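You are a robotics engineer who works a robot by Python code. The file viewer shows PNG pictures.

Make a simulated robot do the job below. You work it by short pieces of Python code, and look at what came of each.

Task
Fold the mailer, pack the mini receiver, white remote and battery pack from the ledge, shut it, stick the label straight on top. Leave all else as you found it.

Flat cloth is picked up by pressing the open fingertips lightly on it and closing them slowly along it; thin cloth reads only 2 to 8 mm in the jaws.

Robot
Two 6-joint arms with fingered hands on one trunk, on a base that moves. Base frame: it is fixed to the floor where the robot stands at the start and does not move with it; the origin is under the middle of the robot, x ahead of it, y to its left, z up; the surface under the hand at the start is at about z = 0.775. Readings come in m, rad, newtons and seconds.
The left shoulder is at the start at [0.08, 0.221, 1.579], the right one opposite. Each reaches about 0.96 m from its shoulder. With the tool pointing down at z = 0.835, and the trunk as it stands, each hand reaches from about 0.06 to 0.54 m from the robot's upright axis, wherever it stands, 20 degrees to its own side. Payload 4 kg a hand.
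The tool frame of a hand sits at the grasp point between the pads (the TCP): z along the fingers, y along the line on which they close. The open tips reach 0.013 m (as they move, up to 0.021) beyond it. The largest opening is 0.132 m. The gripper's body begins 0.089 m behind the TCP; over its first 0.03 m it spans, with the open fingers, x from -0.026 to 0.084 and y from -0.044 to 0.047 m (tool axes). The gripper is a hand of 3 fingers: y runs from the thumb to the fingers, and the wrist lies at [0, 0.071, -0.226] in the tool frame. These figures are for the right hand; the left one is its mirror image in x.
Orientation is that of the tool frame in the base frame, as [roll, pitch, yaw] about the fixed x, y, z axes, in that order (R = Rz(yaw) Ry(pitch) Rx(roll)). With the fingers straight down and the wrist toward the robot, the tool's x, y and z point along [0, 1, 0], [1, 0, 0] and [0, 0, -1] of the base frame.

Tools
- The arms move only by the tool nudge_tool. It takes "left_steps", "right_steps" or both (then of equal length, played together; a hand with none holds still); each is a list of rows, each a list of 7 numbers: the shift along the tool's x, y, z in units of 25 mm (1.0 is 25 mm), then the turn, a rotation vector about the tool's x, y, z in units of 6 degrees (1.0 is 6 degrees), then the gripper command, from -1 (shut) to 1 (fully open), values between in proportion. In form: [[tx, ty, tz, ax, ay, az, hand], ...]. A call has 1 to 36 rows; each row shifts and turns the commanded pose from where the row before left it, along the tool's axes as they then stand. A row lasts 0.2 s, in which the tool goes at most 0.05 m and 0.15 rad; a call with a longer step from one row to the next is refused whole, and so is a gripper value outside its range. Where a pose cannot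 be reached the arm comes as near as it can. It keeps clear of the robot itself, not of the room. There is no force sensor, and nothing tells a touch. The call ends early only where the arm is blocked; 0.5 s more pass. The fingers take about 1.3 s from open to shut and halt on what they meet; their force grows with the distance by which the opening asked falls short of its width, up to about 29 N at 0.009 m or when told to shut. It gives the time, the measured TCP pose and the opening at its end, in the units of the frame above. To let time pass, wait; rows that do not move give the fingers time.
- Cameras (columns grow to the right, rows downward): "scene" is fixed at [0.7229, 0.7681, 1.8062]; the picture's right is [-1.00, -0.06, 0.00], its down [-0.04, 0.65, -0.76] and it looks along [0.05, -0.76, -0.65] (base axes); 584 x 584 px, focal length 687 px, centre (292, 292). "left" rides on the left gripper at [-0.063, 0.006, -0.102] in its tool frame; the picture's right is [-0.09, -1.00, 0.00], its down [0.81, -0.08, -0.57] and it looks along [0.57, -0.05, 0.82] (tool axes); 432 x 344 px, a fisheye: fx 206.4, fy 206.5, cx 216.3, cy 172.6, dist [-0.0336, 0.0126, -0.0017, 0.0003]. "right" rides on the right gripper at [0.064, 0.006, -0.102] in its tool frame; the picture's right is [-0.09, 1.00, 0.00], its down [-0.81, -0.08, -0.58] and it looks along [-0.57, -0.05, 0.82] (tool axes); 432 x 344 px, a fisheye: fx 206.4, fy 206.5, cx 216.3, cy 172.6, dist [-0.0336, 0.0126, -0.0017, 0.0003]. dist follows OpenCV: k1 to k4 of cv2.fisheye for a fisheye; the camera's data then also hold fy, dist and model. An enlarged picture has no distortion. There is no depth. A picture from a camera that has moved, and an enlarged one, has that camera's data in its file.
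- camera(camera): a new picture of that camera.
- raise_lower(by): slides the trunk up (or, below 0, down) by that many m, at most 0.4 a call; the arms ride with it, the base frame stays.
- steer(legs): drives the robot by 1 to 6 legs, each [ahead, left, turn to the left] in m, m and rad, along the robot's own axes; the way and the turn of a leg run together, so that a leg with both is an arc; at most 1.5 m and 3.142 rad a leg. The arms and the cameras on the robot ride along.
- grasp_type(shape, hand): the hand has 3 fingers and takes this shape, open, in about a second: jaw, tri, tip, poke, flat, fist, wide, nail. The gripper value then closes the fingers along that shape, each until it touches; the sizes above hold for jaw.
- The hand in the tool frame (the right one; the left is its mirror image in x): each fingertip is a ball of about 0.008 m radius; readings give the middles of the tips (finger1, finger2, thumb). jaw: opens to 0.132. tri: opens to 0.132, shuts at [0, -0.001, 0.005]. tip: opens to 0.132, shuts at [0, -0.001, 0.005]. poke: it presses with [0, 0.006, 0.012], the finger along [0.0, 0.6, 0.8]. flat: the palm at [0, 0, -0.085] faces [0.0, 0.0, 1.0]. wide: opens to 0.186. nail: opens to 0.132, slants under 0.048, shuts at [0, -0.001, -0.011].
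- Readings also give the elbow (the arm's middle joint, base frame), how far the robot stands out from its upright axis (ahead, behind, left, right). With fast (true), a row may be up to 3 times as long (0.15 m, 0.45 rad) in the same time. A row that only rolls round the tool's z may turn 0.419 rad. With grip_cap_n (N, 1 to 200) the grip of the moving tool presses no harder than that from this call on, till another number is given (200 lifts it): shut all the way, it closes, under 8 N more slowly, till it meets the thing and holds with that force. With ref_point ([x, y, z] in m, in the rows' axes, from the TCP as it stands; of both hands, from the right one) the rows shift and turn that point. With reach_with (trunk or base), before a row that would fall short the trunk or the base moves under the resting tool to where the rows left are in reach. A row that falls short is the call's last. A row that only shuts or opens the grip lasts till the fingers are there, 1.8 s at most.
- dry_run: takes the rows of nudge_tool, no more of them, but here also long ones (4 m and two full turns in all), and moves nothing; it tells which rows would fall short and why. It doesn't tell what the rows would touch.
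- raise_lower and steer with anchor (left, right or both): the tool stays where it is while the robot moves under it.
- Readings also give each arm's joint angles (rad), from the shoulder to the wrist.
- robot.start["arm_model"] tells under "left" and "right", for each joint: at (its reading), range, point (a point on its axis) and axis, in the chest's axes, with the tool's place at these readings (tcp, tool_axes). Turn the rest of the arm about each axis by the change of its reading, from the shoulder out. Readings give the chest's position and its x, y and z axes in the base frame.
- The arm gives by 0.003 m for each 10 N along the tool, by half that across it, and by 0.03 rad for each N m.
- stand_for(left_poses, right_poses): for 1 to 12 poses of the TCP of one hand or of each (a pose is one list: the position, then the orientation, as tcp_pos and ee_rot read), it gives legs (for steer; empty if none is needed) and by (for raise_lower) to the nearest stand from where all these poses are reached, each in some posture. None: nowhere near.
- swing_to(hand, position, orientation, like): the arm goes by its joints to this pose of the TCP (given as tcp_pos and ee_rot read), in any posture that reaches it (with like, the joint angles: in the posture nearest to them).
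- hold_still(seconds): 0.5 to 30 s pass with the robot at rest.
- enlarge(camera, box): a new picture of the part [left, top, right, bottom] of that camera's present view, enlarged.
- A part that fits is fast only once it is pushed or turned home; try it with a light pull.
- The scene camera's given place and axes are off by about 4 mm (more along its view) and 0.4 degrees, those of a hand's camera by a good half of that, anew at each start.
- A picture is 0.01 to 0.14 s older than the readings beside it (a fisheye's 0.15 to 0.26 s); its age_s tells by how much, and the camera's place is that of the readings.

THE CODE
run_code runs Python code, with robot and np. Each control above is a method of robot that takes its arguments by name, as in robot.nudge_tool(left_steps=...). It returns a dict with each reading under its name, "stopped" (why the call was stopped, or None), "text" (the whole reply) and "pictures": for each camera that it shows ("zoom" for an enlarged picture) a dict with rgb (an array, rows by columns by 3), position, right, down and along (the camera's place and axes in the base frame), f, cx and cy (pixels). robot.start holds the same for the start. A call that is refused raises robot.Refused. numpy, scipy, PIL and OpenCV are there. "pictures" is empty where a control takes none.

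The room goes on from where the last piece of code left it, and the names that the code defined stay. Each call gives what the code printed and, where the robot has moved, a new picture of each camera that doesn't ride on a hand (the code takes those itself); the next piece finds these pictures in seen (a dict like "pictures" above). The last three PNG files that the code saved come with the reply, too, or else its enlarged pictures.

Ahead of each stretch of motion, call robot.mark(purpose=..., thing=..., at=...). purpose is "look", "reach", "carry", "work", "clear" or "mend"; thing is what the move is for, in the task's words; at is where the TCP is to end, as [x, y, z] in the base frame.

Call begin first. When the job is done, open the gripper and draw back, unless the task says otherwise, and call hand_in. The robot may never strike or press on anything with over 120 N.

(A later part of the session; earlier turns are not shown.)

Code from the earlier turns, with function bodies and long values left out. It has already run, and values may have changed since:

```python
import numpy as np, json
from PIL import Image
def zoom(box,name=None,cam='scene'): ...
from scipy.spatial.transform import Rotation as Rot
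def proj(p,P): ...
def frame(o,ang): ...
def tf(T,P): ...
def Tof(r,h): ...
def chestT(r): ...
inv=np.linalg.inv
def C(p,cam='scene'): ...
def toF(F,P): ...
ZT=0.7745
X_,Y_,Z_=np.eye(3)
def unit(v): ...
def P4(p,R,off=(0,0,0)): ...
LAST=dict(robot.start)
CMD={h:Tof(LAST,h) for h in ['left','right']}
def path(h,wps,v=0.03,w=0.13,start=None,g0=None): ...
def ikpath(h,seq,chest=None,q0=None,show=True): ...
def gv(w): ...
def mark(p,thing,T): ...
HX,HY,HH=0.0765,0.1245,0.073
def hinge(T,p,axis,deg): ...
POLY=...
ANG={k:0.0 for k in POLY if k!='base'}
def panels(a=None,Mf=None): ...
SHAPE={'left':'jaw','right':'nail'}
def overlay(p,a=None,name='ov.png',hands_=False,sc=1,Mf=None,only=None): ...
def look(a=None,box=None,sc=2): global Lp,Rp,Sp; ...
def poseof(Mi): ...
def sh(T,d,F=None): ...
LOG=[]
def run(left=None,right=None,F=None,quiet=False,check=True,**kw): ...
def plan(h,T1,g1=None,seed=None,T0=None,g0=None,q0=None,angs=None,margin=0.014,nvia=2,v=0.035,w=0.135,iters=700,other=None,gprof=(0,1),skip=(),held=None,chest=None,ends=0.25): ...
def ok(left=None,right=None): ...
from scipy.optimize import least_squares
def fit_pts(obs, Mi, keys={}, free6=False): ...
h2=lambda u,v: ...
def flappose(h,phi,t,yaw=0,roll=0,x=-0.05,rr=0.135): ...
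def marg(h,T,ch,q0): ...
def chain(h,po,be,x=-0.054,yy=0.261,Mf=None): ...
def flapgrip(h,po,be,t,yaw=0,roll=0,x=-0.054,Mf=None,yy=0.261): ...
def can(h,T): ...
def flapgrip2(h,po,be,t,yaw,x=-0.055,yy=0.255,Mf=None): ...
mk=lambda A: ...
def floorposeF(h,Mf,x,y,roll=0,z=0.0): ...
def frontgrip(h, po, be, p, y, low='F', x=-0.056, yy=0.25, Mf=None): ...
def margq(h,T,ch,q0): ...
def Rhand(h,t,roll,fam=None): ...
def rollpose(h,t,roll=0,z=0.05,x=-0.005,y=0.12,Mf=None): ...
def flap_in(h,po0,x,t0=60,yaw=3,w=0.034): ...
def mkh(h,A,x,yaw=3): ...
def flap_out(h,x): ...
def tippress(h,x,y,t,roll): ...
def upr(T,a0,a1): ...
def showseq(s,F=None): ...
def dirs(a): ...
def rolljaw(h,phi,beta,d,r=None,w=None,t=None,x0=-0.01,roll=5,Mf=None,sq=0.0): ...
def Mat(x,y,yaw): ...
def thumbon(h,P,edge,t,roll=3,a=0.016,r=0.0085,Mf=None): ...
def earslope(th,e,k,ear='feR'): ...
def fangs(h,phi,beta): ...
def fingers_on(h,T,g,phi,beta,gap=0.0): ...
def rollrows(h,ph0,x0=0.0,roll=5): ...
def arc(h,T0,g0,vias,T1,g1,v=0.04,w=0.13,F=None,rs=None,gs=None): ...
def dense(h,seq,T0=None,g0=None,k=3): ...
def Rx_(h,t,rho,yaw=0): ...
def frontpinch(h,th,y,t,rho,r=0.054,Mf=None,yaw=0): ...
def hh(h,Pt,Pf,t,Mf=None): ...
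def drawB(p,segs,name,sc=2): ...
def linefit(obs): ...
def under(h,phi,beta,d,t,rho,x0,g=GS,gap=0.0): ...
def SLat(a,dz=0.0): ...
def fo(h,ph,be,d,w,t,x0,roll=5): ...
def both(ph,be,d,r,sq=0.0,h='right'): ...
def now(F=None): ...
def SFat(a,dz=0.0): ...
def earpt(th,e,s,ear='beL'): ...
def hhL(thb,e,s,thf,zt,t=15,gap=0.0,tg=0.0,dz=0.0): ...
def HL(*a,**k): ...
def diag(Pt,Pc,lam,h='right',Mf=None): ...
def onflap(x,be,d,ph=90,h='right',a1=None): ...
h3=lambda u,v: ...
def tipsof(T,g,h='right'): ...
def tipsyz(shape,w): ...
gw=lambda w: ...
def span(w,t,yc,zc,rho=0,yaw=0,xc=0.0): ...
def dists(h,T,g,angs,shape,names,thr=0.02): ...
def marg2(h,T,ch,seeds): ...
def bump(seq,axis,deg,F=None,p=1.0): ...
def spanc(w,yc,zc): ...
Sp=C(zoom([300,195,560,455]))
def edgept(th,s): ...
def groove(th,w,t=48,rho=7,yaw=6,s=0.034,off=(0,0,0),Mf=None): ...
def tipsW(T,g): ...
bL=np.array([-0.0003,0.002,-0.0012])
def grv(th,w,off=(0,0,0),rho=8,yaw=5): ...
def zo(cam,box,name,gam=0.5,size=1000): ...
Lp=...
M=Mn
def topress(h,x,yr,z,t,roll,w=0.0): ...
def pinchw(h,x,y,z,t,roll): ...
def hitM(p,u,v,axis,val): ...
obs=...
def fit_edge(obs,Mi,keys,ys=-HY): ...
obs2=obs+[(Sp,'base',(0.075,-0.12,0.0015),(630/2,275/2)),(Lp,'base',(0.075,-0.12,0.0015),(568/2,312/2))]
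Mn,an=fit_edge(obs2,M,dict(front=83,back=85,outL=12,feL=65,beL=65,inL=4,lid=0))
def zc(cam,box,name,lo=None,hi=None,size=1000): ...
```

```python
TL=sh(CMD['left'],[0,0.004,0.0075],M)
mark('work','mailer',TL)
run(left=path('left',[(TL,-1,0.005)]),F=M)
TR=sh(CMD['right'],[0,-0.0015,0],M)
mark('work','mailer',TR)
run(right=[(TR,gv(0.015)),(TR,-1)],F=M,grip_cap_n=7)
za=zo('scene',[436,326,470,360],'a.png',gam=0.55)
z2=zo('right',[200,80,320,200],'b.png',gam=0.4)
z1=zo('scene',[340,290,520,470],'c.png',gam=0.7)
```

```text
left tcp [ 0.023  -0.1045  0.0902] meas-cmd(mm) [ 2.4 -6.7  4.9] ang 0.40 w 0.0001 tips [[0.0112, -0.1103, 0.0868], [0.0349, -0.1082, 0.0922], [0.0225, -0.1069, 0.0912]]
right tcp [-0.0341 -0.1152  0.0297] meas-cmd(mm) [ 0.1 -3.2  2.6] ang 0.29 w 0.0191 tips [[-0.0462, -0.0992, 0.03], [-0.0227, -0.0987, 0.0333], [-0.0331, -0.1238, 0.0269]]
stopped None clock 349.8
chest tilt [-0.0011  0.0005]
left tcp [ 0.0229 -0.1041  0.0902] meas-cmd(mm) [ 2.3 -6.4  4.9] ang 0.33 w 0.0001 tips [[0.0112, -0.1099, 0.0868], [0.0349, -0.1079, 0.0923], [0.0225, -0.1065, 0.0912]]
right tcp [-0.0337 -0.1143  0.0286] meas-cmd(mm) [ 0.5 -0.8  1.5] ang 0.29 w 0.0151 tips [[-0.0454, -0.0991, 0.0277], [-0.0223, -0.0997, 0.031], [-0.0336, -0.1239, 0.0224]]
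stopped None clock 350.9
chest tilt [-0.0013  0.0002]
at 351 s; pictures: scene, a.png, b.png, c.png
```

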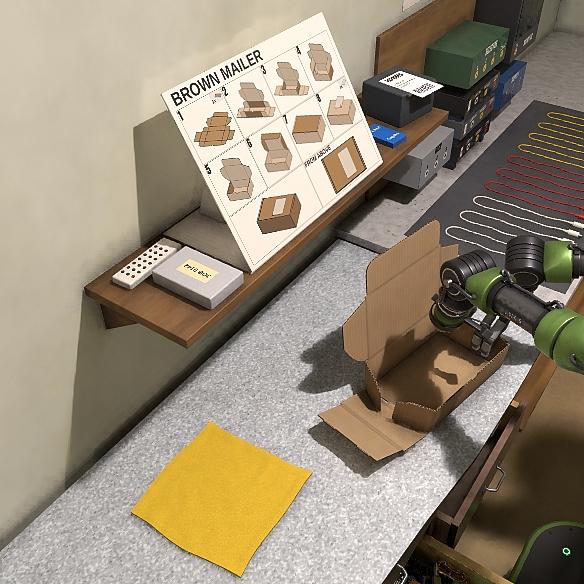

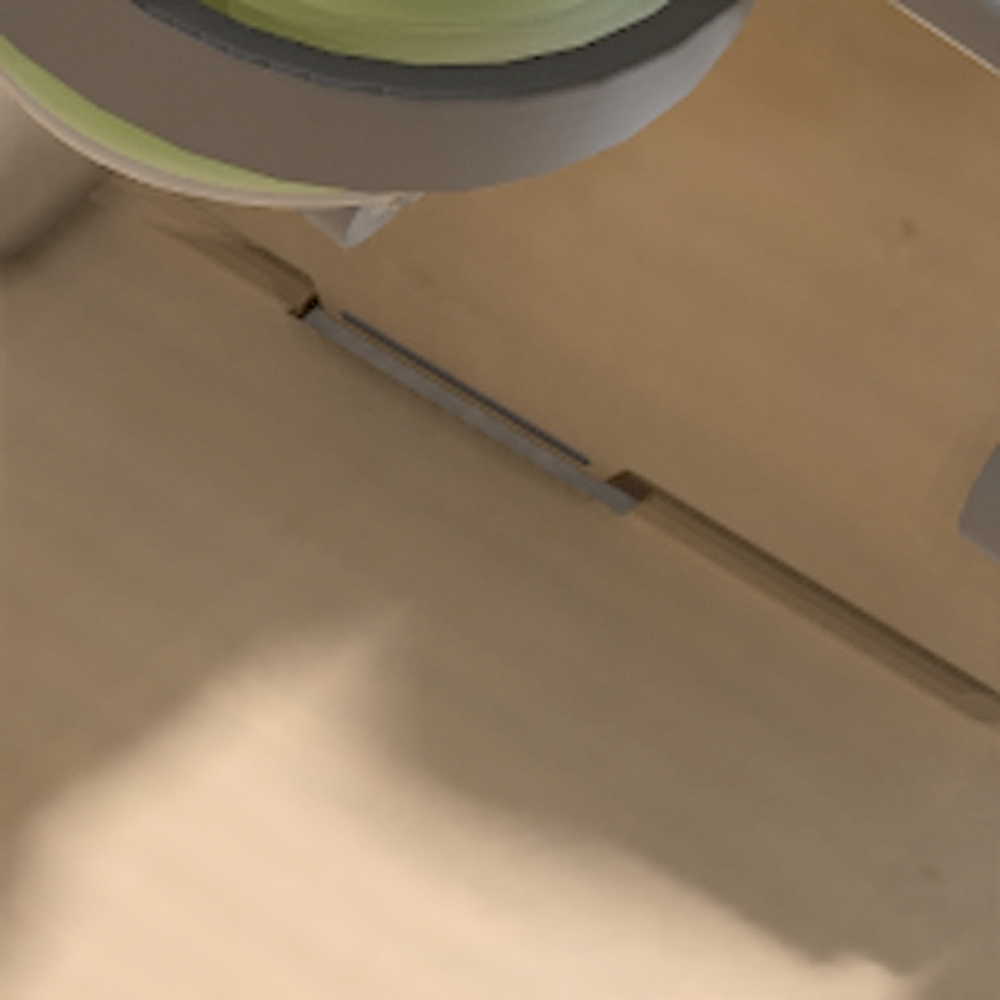

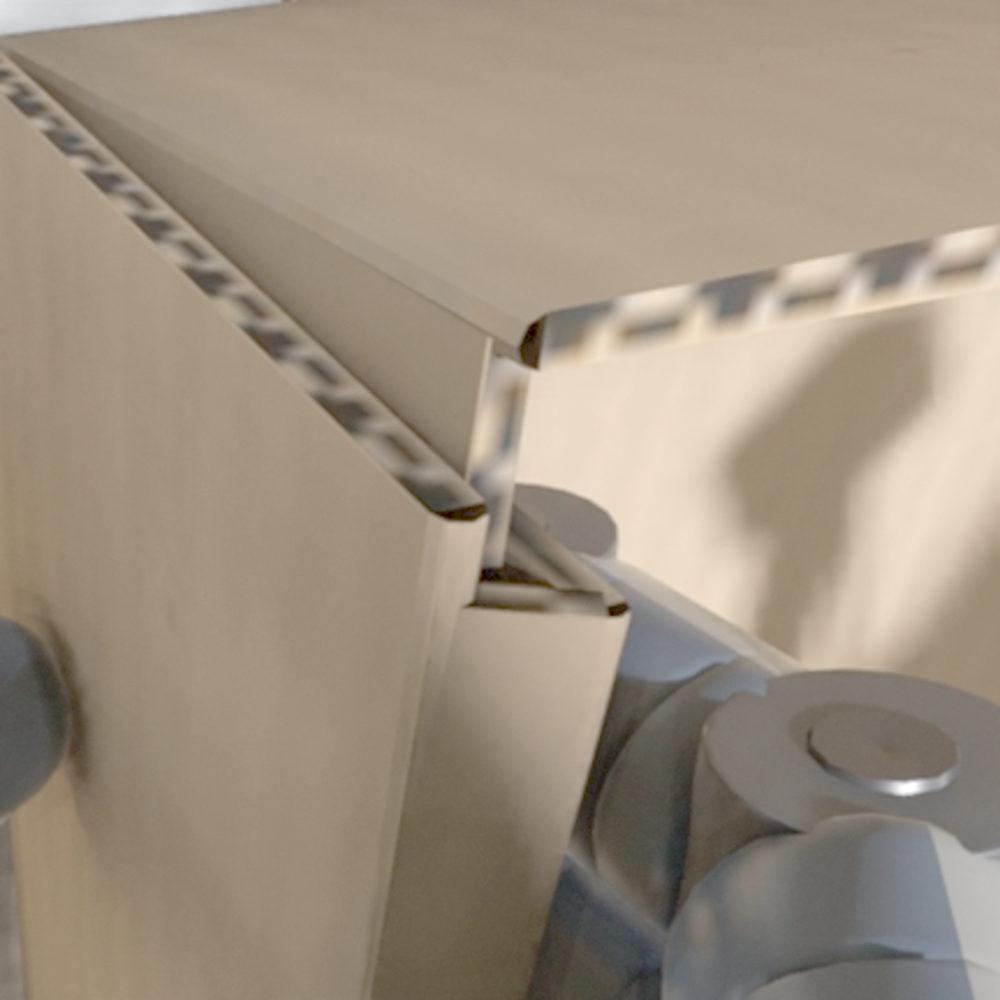

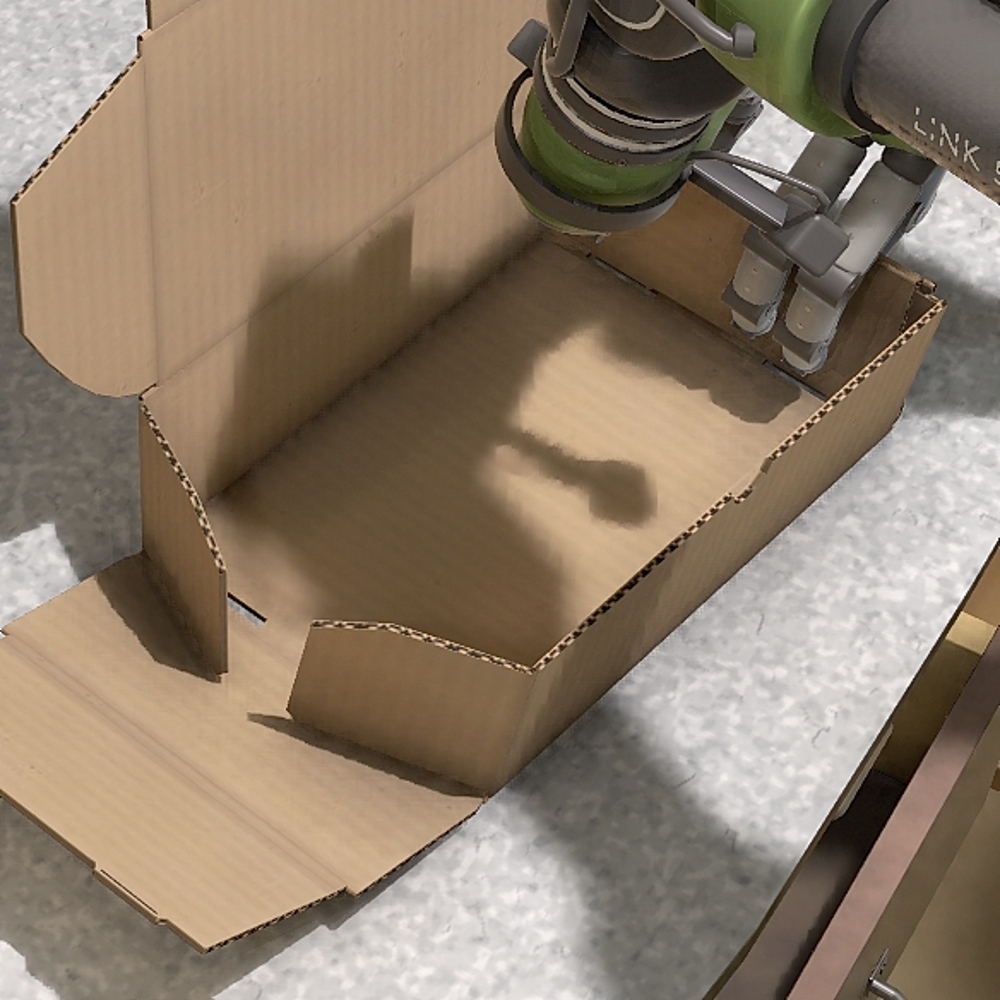

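```python
TL=sh(CMD['left'],[0,0.001,-0.0115],M)
mark('work','mailer',TL)
run(left=path('left',[(TL,-1,0.005)]),F=M)
za=zo('scene',[436,326,470,360],'a.png',gam=0.55)
z2=zo('right',[200,80,320,200],'b.png',gam=0.4)
z1=zo('scene',[340,290,520,470],'c.png',gam=0.7)
```

```text
left tcp [ 0.0255 -0.1017  0.0875] meas-cmd(mm) [ 4.9 -5.  13.7] ang 0.99 w 0.0001 tips [[0.0133, -0.1106, 0.0871], [0.0374, -0.1054, 0.0896], [0.0248, -0.1027, 0.0906]]
right tcp [-0.0342 -0.1143  0.029 ] meas-cmd(mm) [ 0.  -0.9  1.9] ang 0.28 w 0.0129 tips [[-0.0459, -0.0991, 0.0281], [-0.0222, -0.1014, 0.0318], [-0.0341, -0.1239, 0.0228]]
stopped None clock 352.0
chest tilt [ 0.0007 -0.0003]
at 352 s; pictures: scene, a.png, b.png, c.png
```

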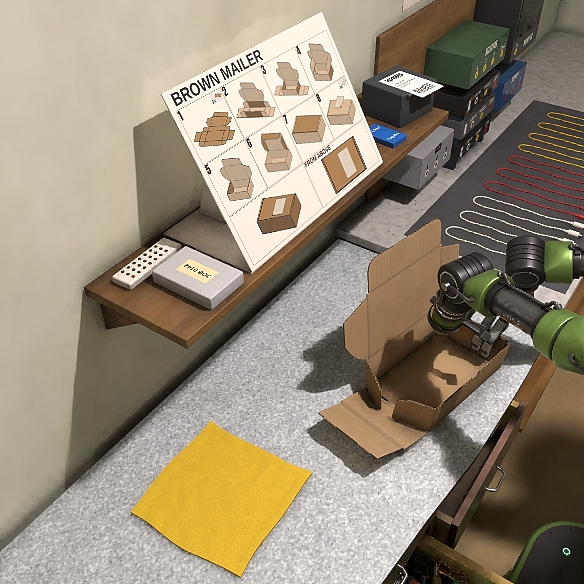

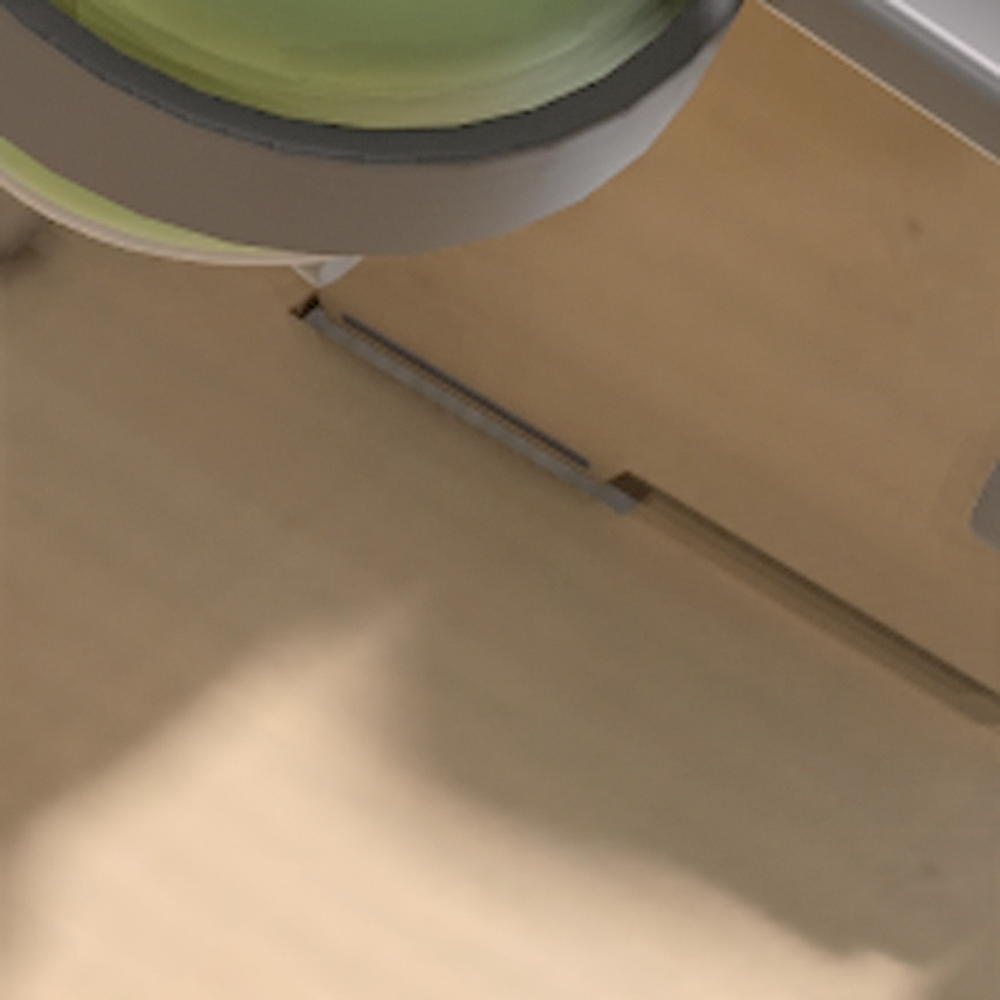

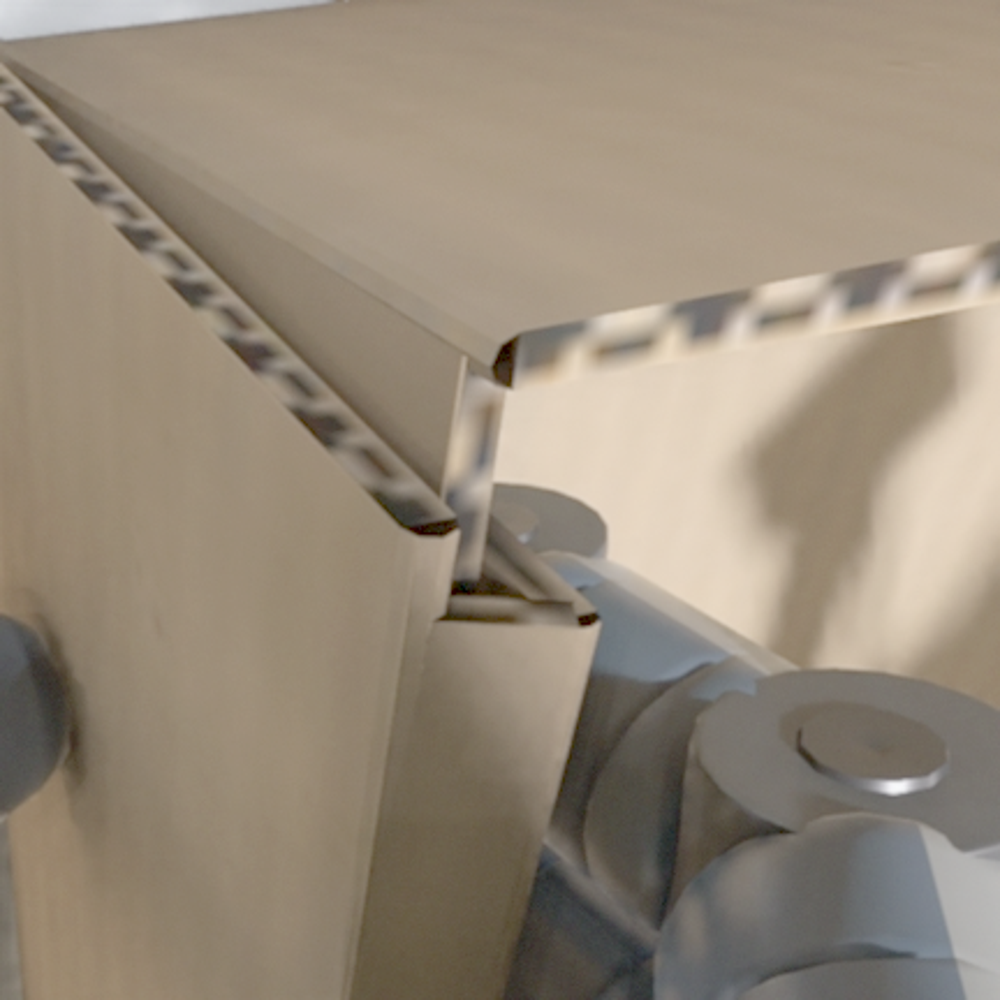

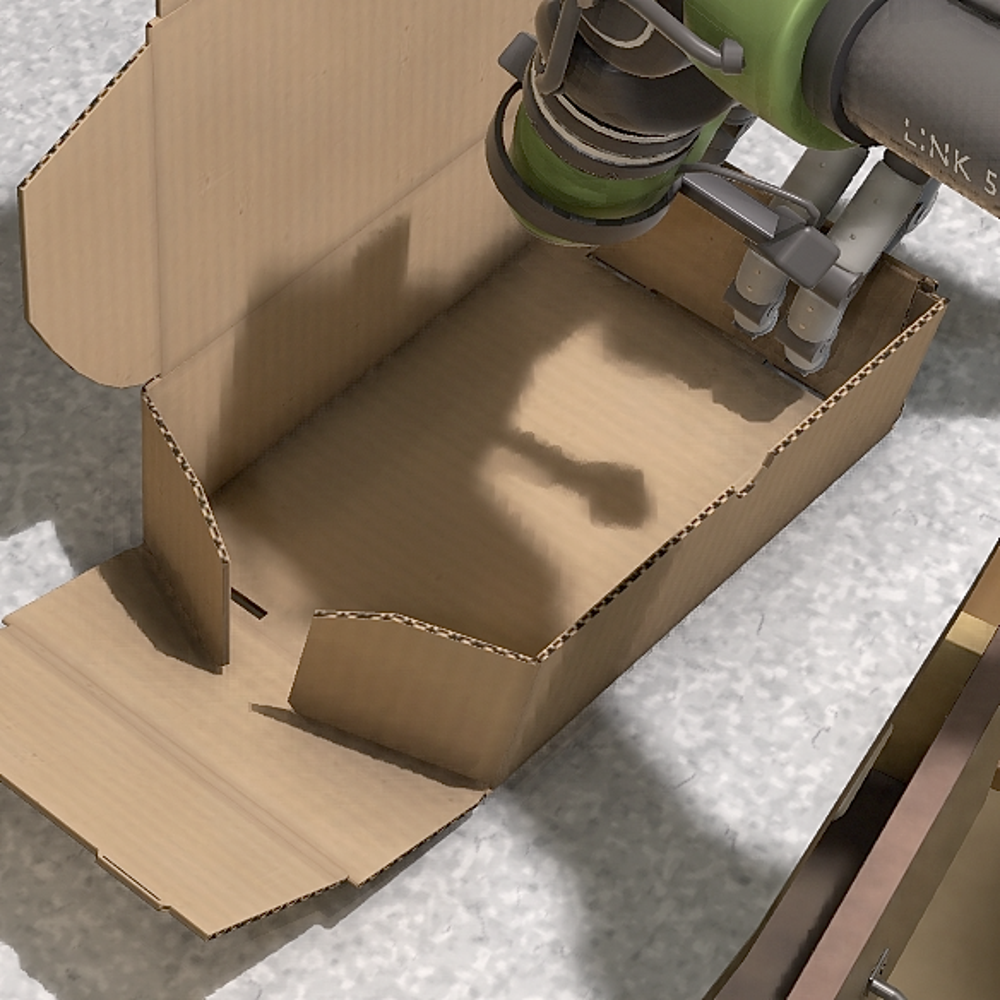

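```python
for cm,r in LOG[-19:-8]:
    T=cm['left'];print('%.1f'%r['clock'],(toF(M,T[:3,3])*1000).round(1),Rot.from_matrix(M[:3,:3].T@T[:3,:3]).as_euler('xyz',degrees=True).round(1),r['left_gripper_width'],np.round(r['left_joint angles'],2))
```

```text
317.6 [-37.  158.   56.9] [176.   40.9  98.2] 0.131 [ 0.19  0.4   0.    0.72  0.45 -1.93 -0.46]
321.3 [-34.3 124.9  37.9] [176.7  41.   99.7] 0.1277 [ 0.12  0.44  0.    0.6   0.49 -1.82 -0.43]
323.1 [-29.4 130.2  65.7] [168.1  47.4  86.4] 0.157 [ 0.15  0.44  0.    0.64  0.48 -1.88 -0.64]
325.5 [-43.4 114.1  44.8] [168.1  47.4  86.4] 0.158 [ 0.13  0.41  0.    0.62  0.49 -1.82 -0.65]
328.6 [-33.2 119.4  56. ] [173.4  47.8  91.3] 0.1298 [ 0.13  0.49  0.    0.52  0.49 -1.84 -0.62]
331.1 [-27.  120.3  54.5] [171.2  47.7  89.6] 0.1211 [ 0.14  0.52  0.    0.47  0.49 -1.81 -0.64]
332.7 [-27.  120.3  54.5] [171.2  47.7  89.6] 0.1148 [ 0.13  0.52  0.    0.47  0.49 -1.8  -0.64]
334.6 [-27.  120.3  54.5] [171.2  47.7  89.6] 0.1123 [ 0.13  0.52  0.    0.45  0.49 -1.8  -0.64]
336.0 [-27.  120.3  54.5] [171.2  47.7  89.6] 0.1124 [ 0.13  0.52  0.    0.46  0.49 -1.8  -0.64]
337.3 [-27.  120.3  54.5] [171.2  47.7  89.6] 0.113 [ 0.13  0.52  0.    0.47  0.49 -1.8  -0.63]
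339.4 [-38.6 124.3  83.2] [165.2  47.   85.2] 0.1418 [ 0.15  0.32  0.    0.89  0.52 -1.97 -0.56]
at 352 s; pictures: none, as the robot has not moved
```

```python
M_old=M.copy()
M=M_old@frame([0.0005,0.0078],-0.0081);M[2,3]=ZT-0.001
ANG.update(front=83.6,back=84.1,outL=12.8,feL=65.9,beL=64.2,inL=5.4,lid=-1.9,outR=90.5,spR=60,inR=120,feR=90,beR=90)
print(poseof(M),bL,SHAPE,[tipsyz(s,w) for s in('jaw','wide') for w in (0.132,0.113)])
def grj(th,w,off=(0,0,0),rho=8,yaw=5,s=0.036):
    R=Rx_('left',48,rho,yaw);ft,tt=tipsyz('jaw',w);dv=R@np.array([0.024,0,0])
    sg=np.clip((dv[1]-0.011)/0.008,0,1);Pu=edgept(th,s)+[0,-0.0015-0.008*sg,0.008*np.sqrt(1-sg*sg)]+np.array(off)
    return sh(M@P4(Pu,R,[-0.012,ft[0],ft[1]]),bL,M),gv(w)
for a in [(84,0.132,(0,0.016,0.02),8,5,0.040),(84,0.132,(0,0,0),8,5,0.040),(91,0.125,(0,0,-0.004),6,5,0.038),(91,0.113,(0,0,-0.006),5,5,0.036)]:
    T,g=grj(*a);print(a,toF(M,T[:3,3]),marg2('left',T,chestT(LAST),[[0.13,0.52,0.,0.47,0.49,-1.8,-0.64]])[:2]);print(toF(M,tf(T,np.array([[-0.012,*tipsyz('jaw',a[1])[0]],[0.012,*tipsyz('jaw',a[1])[0]],[0,*tipsyz('jaw',a[1])[1]]]))).round(4).tolist())
cm,r=LOG[-14-0];print(r['clock'],toF(M_old,tf(Tof(r,'left'),r['left_fingertips'])).round(4))
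for cm,r in LOG[-21:-9]: print(r['clock'],toF(M_old,tf(Tof(r,'left'),r['left_fingertips'])).round(4).tolist())
```

```text
(array([-0.032 , -0.1316, -0.001 ]), np.float64(-9.6)) [-0.0003  0.002  -0.0012] {'left': 'jaw', 'right': 'jaw'} [((0.07400000000000001, 0.005), (-0.0755, 0.0043)), ((0.0645, 0.005), (-0.066, 0.0043)), ((0.07400000000000001, np.float64(0.005008473306332001)), (-0.0755, np.float64(0.0051840322743263445))), ((0.0645, 0.005), (-0.066, 0.0043))]
(84, 0.132, (0, 0.016, 0.02), 8, 5, 0.04) [-0.0297  0.1382  0.0813] (np.float64(0.09444287975117538), np.int64(6))
[[0.0436, 0.1328, 0.0971], [0.0446, 0.149, 0.0795], [-0.1035, 0.1285, 0.068]]
(84, 0.132, (0, 0, 0), 8, 5, 0.04) [-0.0297  0.1222  0.0613] (np.float64(0.15646687227456588), np.int64(4))
[[0.0436, 0.1168, 0.0771], [0.0446, 0.133, 0.0595], [-0.1035, 0.1125, 0.048]]
(91, 0.125, (0, 0, -0.004), 6, 5, 0.038) [-0.0333  0.1225  0.0559] (np.float64(-0.019603495713925764), np.int64(4))
[[0.037, 0.1168, 0.0688], [0.0375, 0.133, 0.0511], [-0.104, 0.1131, 0.0455]]
(91, 0.113, (0, 0, -0.006), 5, 5, 0.036) [-0.0255  0.123   0.0559] (np.float64(-0.052856269121965664), np.int64(4))
[[0.039, 0.1169, 0.067], [0.0392, 0.133, 0.0493], [-0.0905, 0.1141, 0.0472]]
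331.1 [[ 0.0355  0.1118  0.0688]
 [ 0.0449  0.1309  0.0538]
 [-0.084   0.1066  0.046 ]]
309.0 [[-0.0199, 0.1212, 0.0378], [0.0035, 0.1226, 0.0482], [-0.0089, 0.1358, 0.0434]]
312.8 [[-0.0187, 0.1207, 0.038], [0.0036, 0.1227, 0.0481], [-0.0089, 0.1359, 0.0433]]
317.6 [[0.0379, 0.1589, 0.066], [0.0358, 0.1765, 0.0514], [-0.1086, 0.1408, 0.052]]
321.3 [[0.0381, 0.1244, 0.045], [0.0323, 0.1414, 0.0297], [-0.1, 0.1044, 0.0318]]
323.1 [[0.0557, 0.1299, 0.0896], [0.056, 0.1464, 0.0712], [-0.1157, 0.1224, 0.0567]]
325.5 [[0.045, 0.1147, 0.0741], [0.0463, 0.1305, 0.0568], [-0.125, 0.1064, 0.0365]]
328.6 [[0.0411, 0.1131, 0.0716], [0.0447, 0.1304, 0.0556], [-0.0996, 0.107, 0.0482]]
331.1 [[0.0355, 0.1118, 0.0688], [0.0449, 0.1309, 0.0538], [-0.084, 0.1066, 0.046]]
332.7 [[0.0336, 0.112, 0.0683], [0.0458, 0.131, 0.0534], [-0.083, 0.1082, 0.0464]]
334.6 [[0.0371, 0.1138, 0.069], [0.0451, 0.1327, 0.0546], [-0.0885, 0.1098, 0.0483]]
336.0 [[0.0398, 0.1144, 0.0703], [0.0451, 0.1331, 0.0547], [-0.0871, 0.1099, 0.0476]]
337.3 [[0.042, 0.1144, 0.0711], [0.0452, 0.132, 0.0539], [-0.0848, 0.1094, 0.0482]]
at 352 s; pictures: none, as the robot has not moved
```

```python
q0=[0.13,0.52,0.,0.47,0.49,-1.8,-0.64]
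for rho in (7,8,10):
  for yaw in (5,7,9):
    o=[]
    for a in [(84,0.132,(0,0.016,0.02),rho+2,yaw,0.038),(84,0.132,(0,0,0),rho+1,yaw,0.038),(91,0.113,(0,0,-0.006),rho,yaw,0.036)]:
        T,g=grj(*a);m=marg2('left',T,chestT(LAST),[q0]);o.append((round(m[0],3),int(m[1])))
    print(rho,yaw,o,tipsof(T,g,'left')[2].round(4))
```

```text
7 5 [(np.float64(0.11), 6), (np.float64(0.104), 4), (np.float64(-0.04), 4)] [-0.0897  0.1141  0.0427]
7 7 [(np.float64(0.101), 6), (np.float64(0.212), 6), (np.float64(-0.022), 4)] [-0.0896  0.1096  0.0427]
7 9 [(np.float64(0.098), 6), (np.float64(0.193), 6), (np.float64(0.0), 4)] [-0.0892  0.1051  0.0427]
8 5 [(np.float64(0.117), 6), (np.float64(0.156), 4), (np.float64(-0.034), 4)] [-0.0893  0.1141  0.0404]
8 7 [(np.float64(0.11), 6), (np.float64(0.215), 6), (np.float64(-0.015), 4)] [-0.0891  0.1096  0.0404]
8 9 [(np.float64(0.107), 6), (np.float64(0.2), 6), (np.float64(0.102), 4)] [-0.0888  0.1052  0.0404]
10 5 [(np.float64(0.135), 6), (np.float64(0.225), 4), (np.float64(-0.021), 4)] [-0.0883  0.1142  0.0359]
10 7 [(np.float64(0.13), 6), (np.float64(0.227), 6), (np.float64(0.0), 4)] [-0.0881  0.1097  0.0359]
10 9 [(np.float64(0.129), 6), (np.float64(0.216), 6), (np.float64(0.199), 4)] [-0.0878  0.1052  0.0359]
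at 352 s; pictures: none, as the robot has not moved
```

```python
Tup=sh(CMD['left'],[-0.004,0.004,0.028],M)
Tpre,gpre=grj(84,0.132,(-0.003,0.022,0.022),9,8,0.038)
s1=path('left',[(Tup,-1,0.015)])
Q,_=ikpath('left',s1)
s2=plan('left',Tpre,gpre,seed=q0,T0=Tup,g0=-1,q0=Q[-1],gprof=(0.45,1.0),margin=0.016)
SEQ=s1+s2
ikpath('left',SEQ);ok(left=SEQ)
for T,g in SEQ: print((toF(M,T[:3,3])*1000).round(),round(g,2),list(dists('left',T,g,None,'jaw',list(POLY)).items())[:2])
```

```text
left 2 rows; max err 0.0000 margins [1.4  1.34 0.95 2.84 0.85 1.72] maxstep 0.07 q_end [-0.46  0.19  0.    1.25  0.03 -1.16 -1.28]
plan left len 0.284 viol 0.0000 lim 0.000 mind [7, 9, 13, 20, 29, 40, 45, 46, 51, 52, 54, 55, 51, 50, 47, 43, 34, 25, 19, 16, 15, 14, 12, 11, 10, 10]
left 18 rows; max err 0.0000 margins [1.4  1.34 0.48 2.38 0.06 1.72] maxstep 0.12 q_end [ 0.2   0.42  0.    0.71  0.48 -1.93 -0.62]
['every row is in reach']
[  19. -102.   88.] -1.0 [('nailB-spR', 2), ('nailB-inR', 2)]
[  17. -100.  102.] -1.0 [('nailB-spR', 15), ('nailB-inR', 15)]
[ 15. -86. 100.] -1.0 [('nailB-spR', 20), ('nailB-inR', 20)]
[ 12. -72.  98.] -1.0 []
[  9. -57.  99.] -1.0 []
[  4. -41. 101.] -1.0 []
[ -1. -24. 106.] -1.0 []
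[ -9.   1. 115.] -1.0 []
[-17.  32. 125.] -1.0 []
[-26.  64. 133.] -0.87 []
[-32.  98. 134.] -0.47 []
[-34. 121. 126.] -0.04 [('nail-feL', 18)]
[-32. 129. 117.] 0.21 [('nail-feL', 15), ('ttip-feL', 16)]
[-30. 132. 108.] 0.4 [('ttip-feL', 13), ('nail-feL', 15)]
[-29. 135. 101.] 0.56 [('ttip-feL', 11), ('ttip-front', 13)]
[-29. 137.  94.] 0.72 [('ttip-front', 10), ('ttip-feL', 10)]
[-29. 139.  87.] 0.86 [('ttip-front', 9), ('ttip-feL', 9)]
[-31. 140.  82.] 1.0 [('ftipA-beL', 8), ('ttip-front', 12)]
at 352 s; pictures: scene
```

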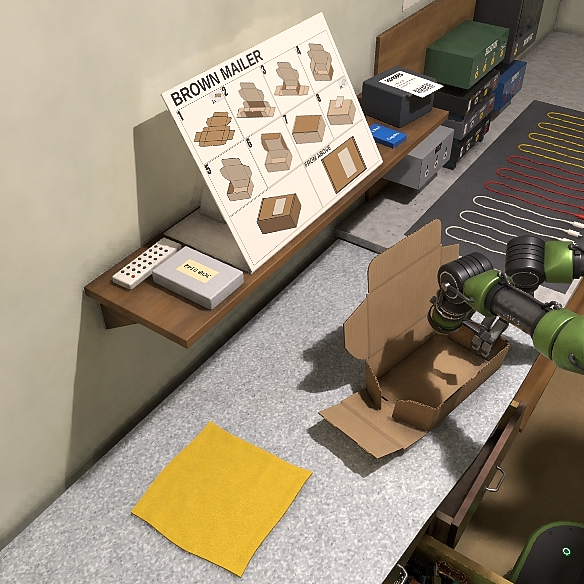

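```python
s2=plan('left',Tpre,gpre,seed=q0,T0=Tup,g0=-1,q0=Q[-1],gprof=(0.35,0.85),margin=0.018)
SEQ=s1+s2
for T,g in SEQ[6:]: print((toF(M,T[:3,3])*1000).round(),round(g,2),list(dists('left',T,g,None,'jaw',list(POLY)).items())[:2])
if ok(left=SEQ):
    mark('reach','mailer',Tpre)
    run(left=SEQ,F=M)
    look(None,[340,290,520,470])
```

```text
plan left len 0.293 viol 0.0000 lim 0.000 mind [8, 11, 16, 23, 31, 41, 51, 61, 60, 59, 58, 54, 51, 52, 50, 44, 33, 25, 20, 18, 16, 15, 16, 14, 12, 11]
[ -0.  27. 128.] -0.82 []
[ -2.  54. 137.] -0.5 []
[ -4.  79. 143.] -0.21 []
[ -6. 101. 144.] 0.08 []
[ -8. 117. 138.] 0.35 []
[-11. 128. 126.] 0.61 [('ttip-feL', 18), ('nail-feL', 18)]
[-15. 134. 113.] 0.84 [('ttip-feL', 15), ('nail-feL', 19)]
[-18. 137. 102.] 1.0 [('ttip-feL', 15), ('ttip-front', 16)]
[-22. 139.  93.] 1.0 [('ttip-front', 13), ('ttip-feL', 13)]
[-26. 140.  86.] 1.0 [('ttip-front', 11), ('ttip-feL', 11)]
[-31. 140.  82.] 1.0 [('ftipA-beL', 8), ('ttip-front', 12)]
['every row is in reach']
left tcp [-0.0298  0.1371  0.0833] meas-cmd(mm) [ 0.8 -3.2  1.4] ang 0.19 w 0.1318 tips [[0.044, 0.1359, 0.1001], [0.0431, 0.1519, 0.0825], [-0.1026, 0.1235, 0.0695]]
right tcp [-0.0332 -0.1226  0.0292] meas-cmd(mm) [ 0.6 -1.1  1.6] ang 0.27 w 0.012 tips [[-0.0453, -0.1084, 0.0277], [-0.0212, -0.1096, 0.032], [-0.0321, -0.1308, 0.0235]]
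stopped None clock 356.7
chest tilt [-0.0021 -0.0004]
at 357 s; pictures: scene, s.png, l.png, r.png
```

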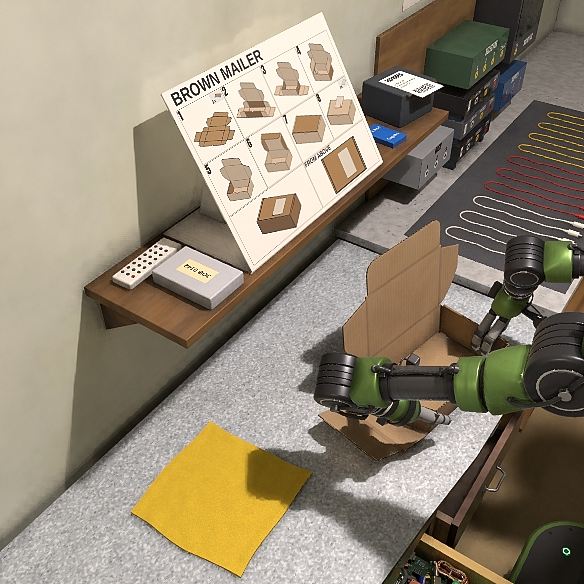

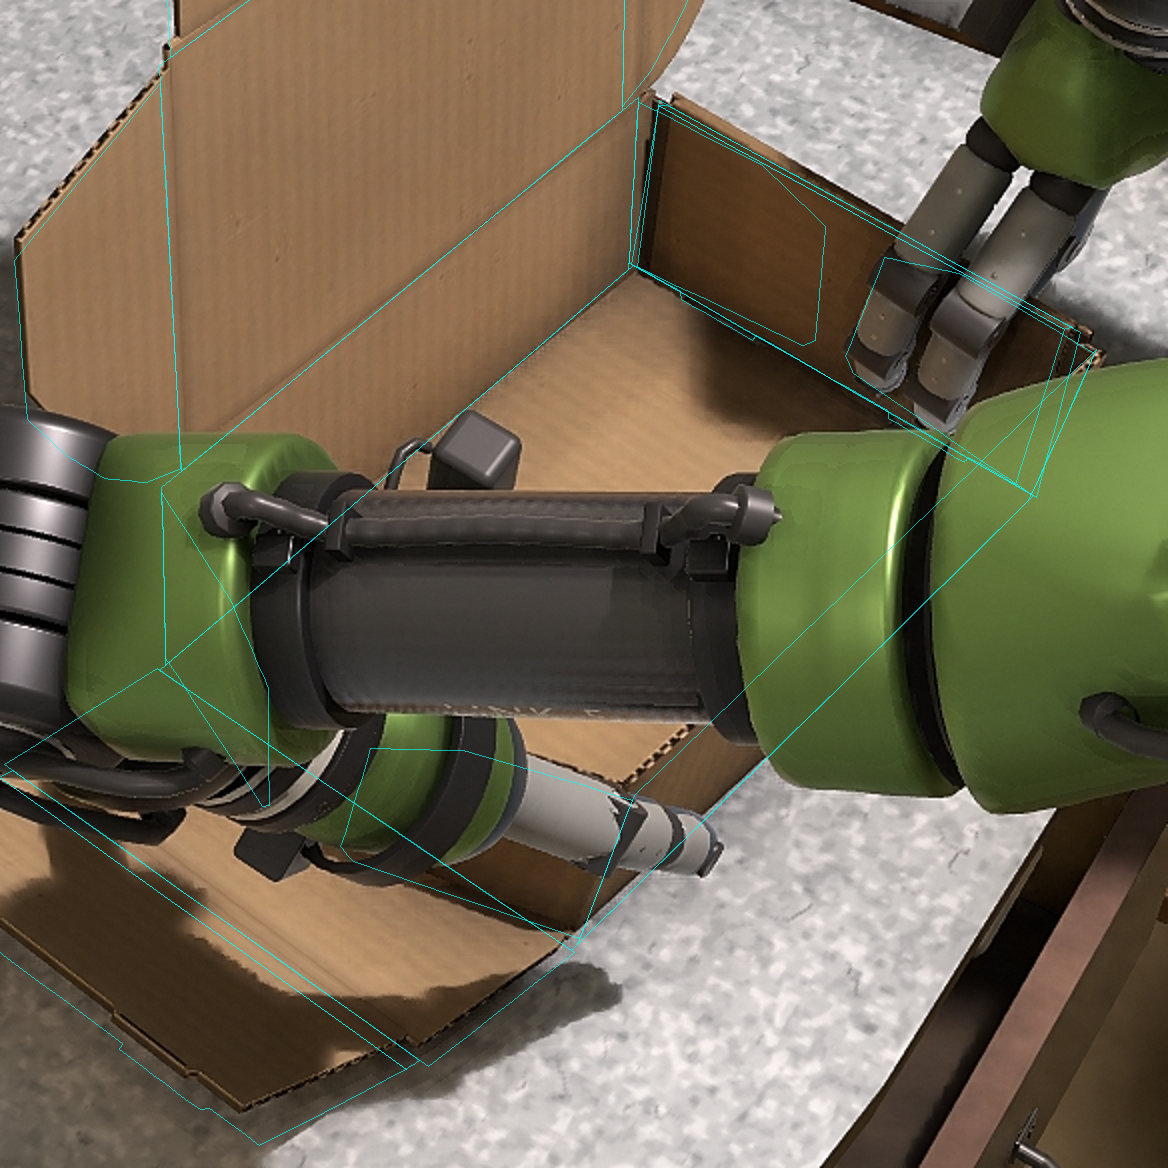

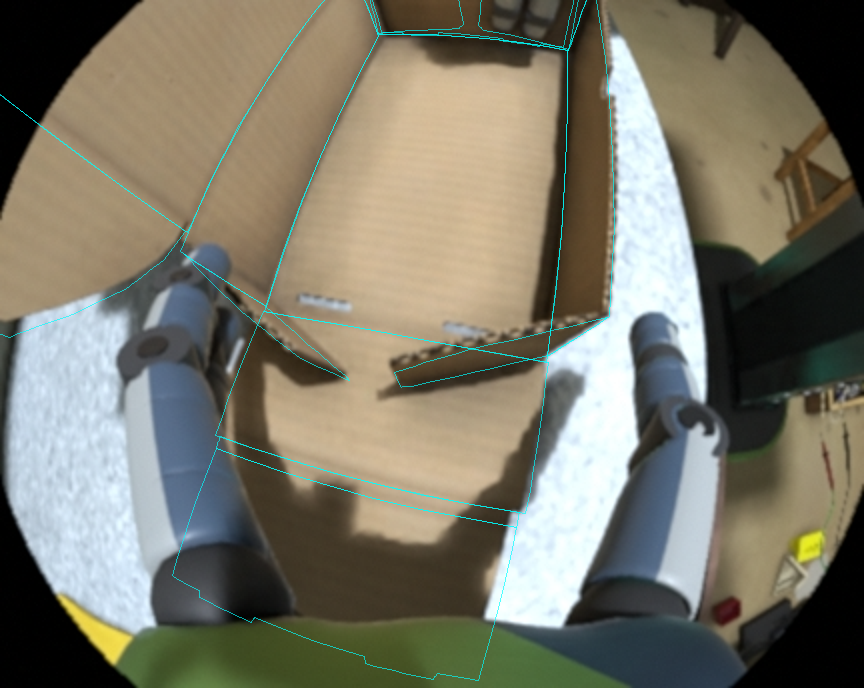

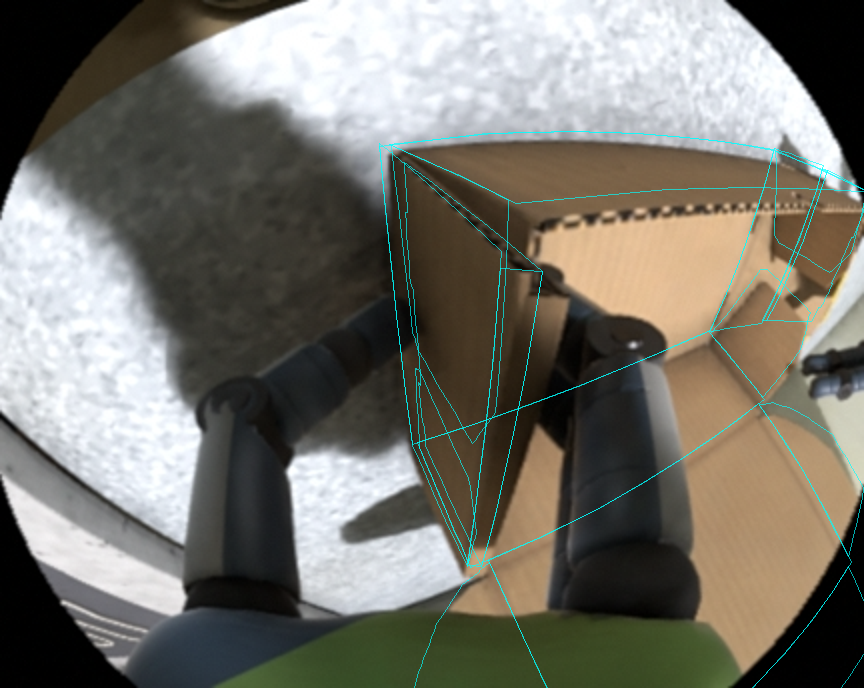

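```python
za=zo('scene',[436,326,470,360],'a.png',gam=0.55)
zb=zo('scene',[430,296,454,320],'b.png',gam=0.55)
zc_=zo('left',[180,0,290,60],'c.png',gam=0.5)
```

```text
at 357 s; pictures: a.png, b.png, c.png
```

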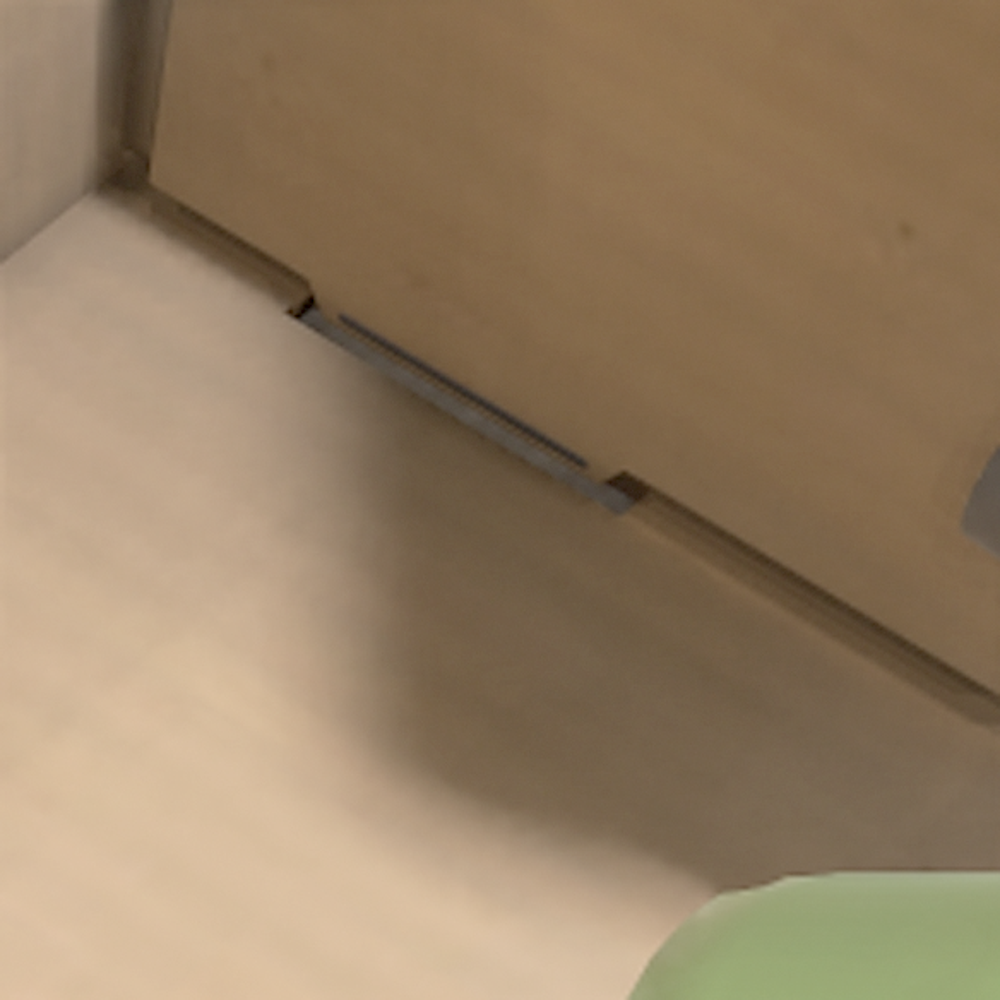

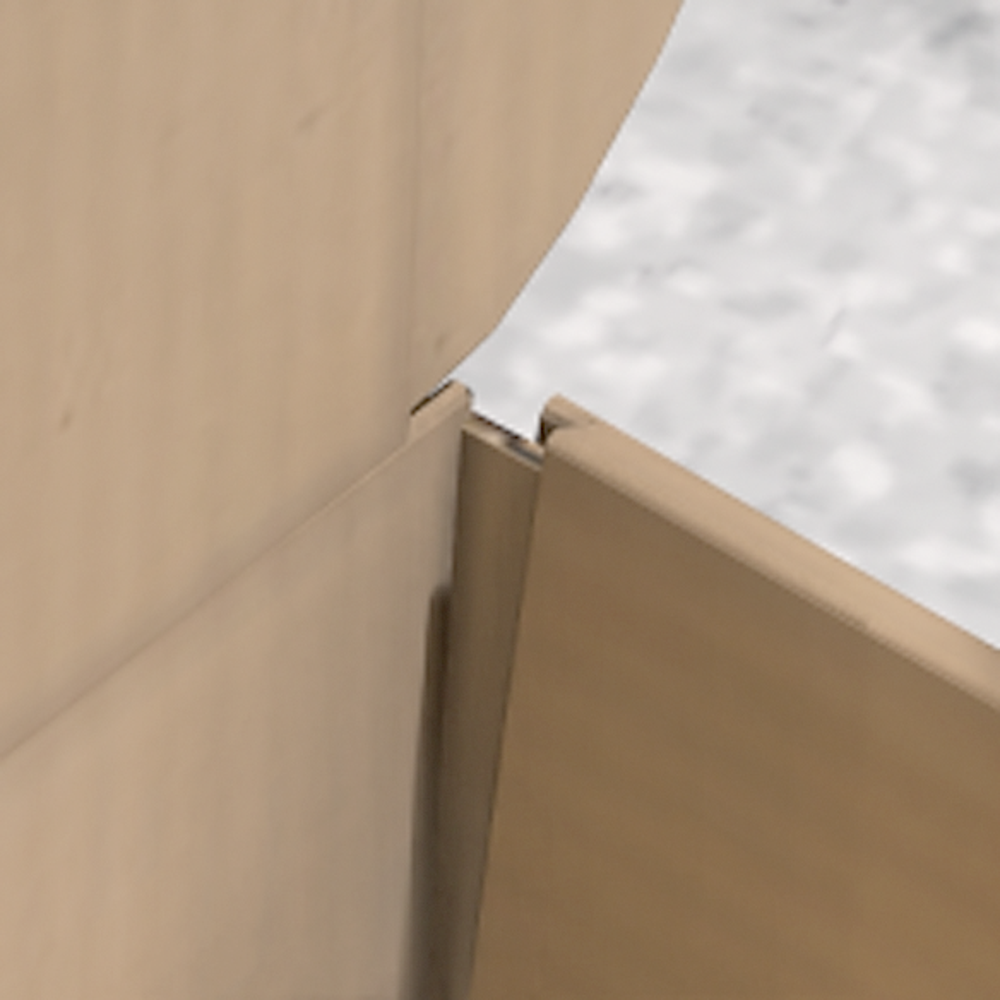

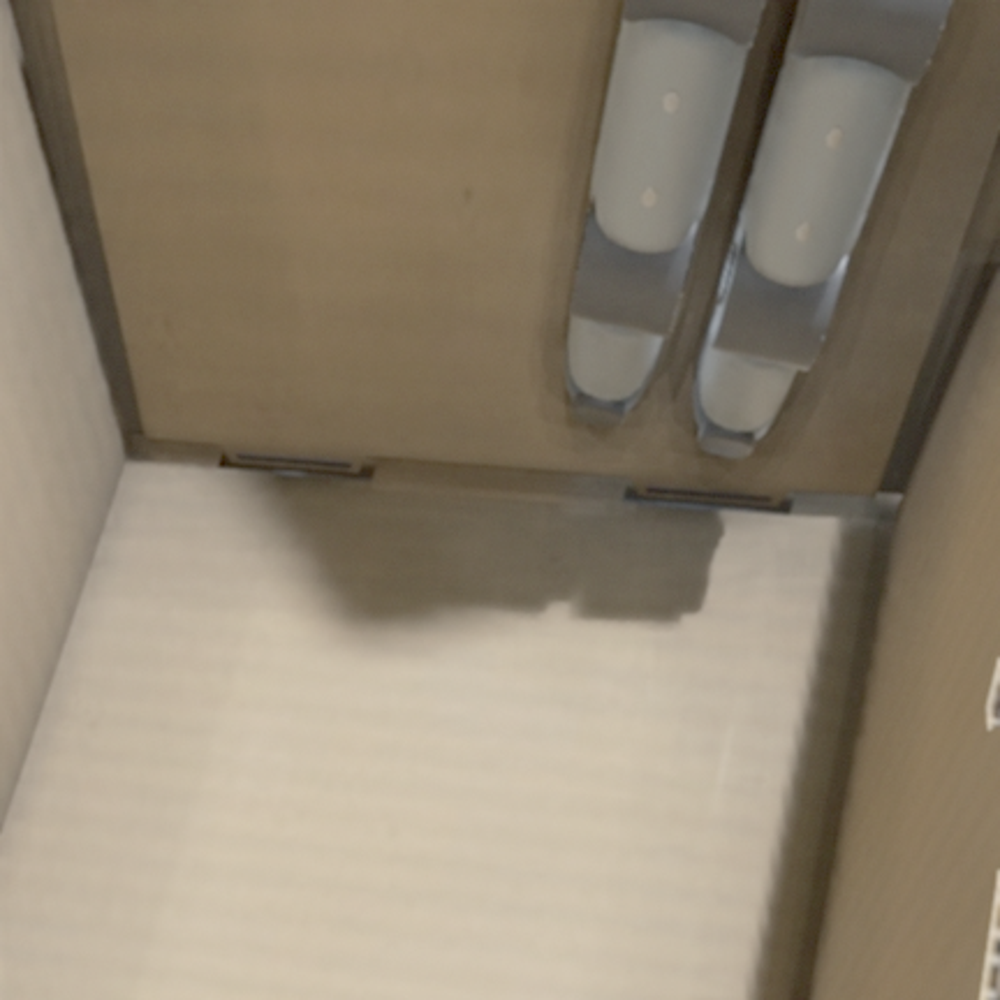

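```python
za=zo('scene',[444,333,460,347],'a.png',gam=0.55)
zb=zo('left',[203,0,227,20],'b.png',gam=0.5)
print(za['rgb'].shape,zb['rgb'].shape)
zb=zo('left',[200,5,230,35],'b.png',gam=0.5)
for z in(za,zb):
    P=tf(M,[0.04,-0.116,0.0014]);print(proj(z,P)*1000/z['rgb'].shape[1],unit(toF(M,np.array(z['position']))-[0.04,-0.116,0]))
```

```text
(584, 584, 3) (432, 432, 3)
[433.9668 514.8548] [-0.3296  0.6526  0.6822]
[396.2433 516.5736] [-0.2413  0.7975  0.5529]
at 357 s; pictures: a.png, b.png
```

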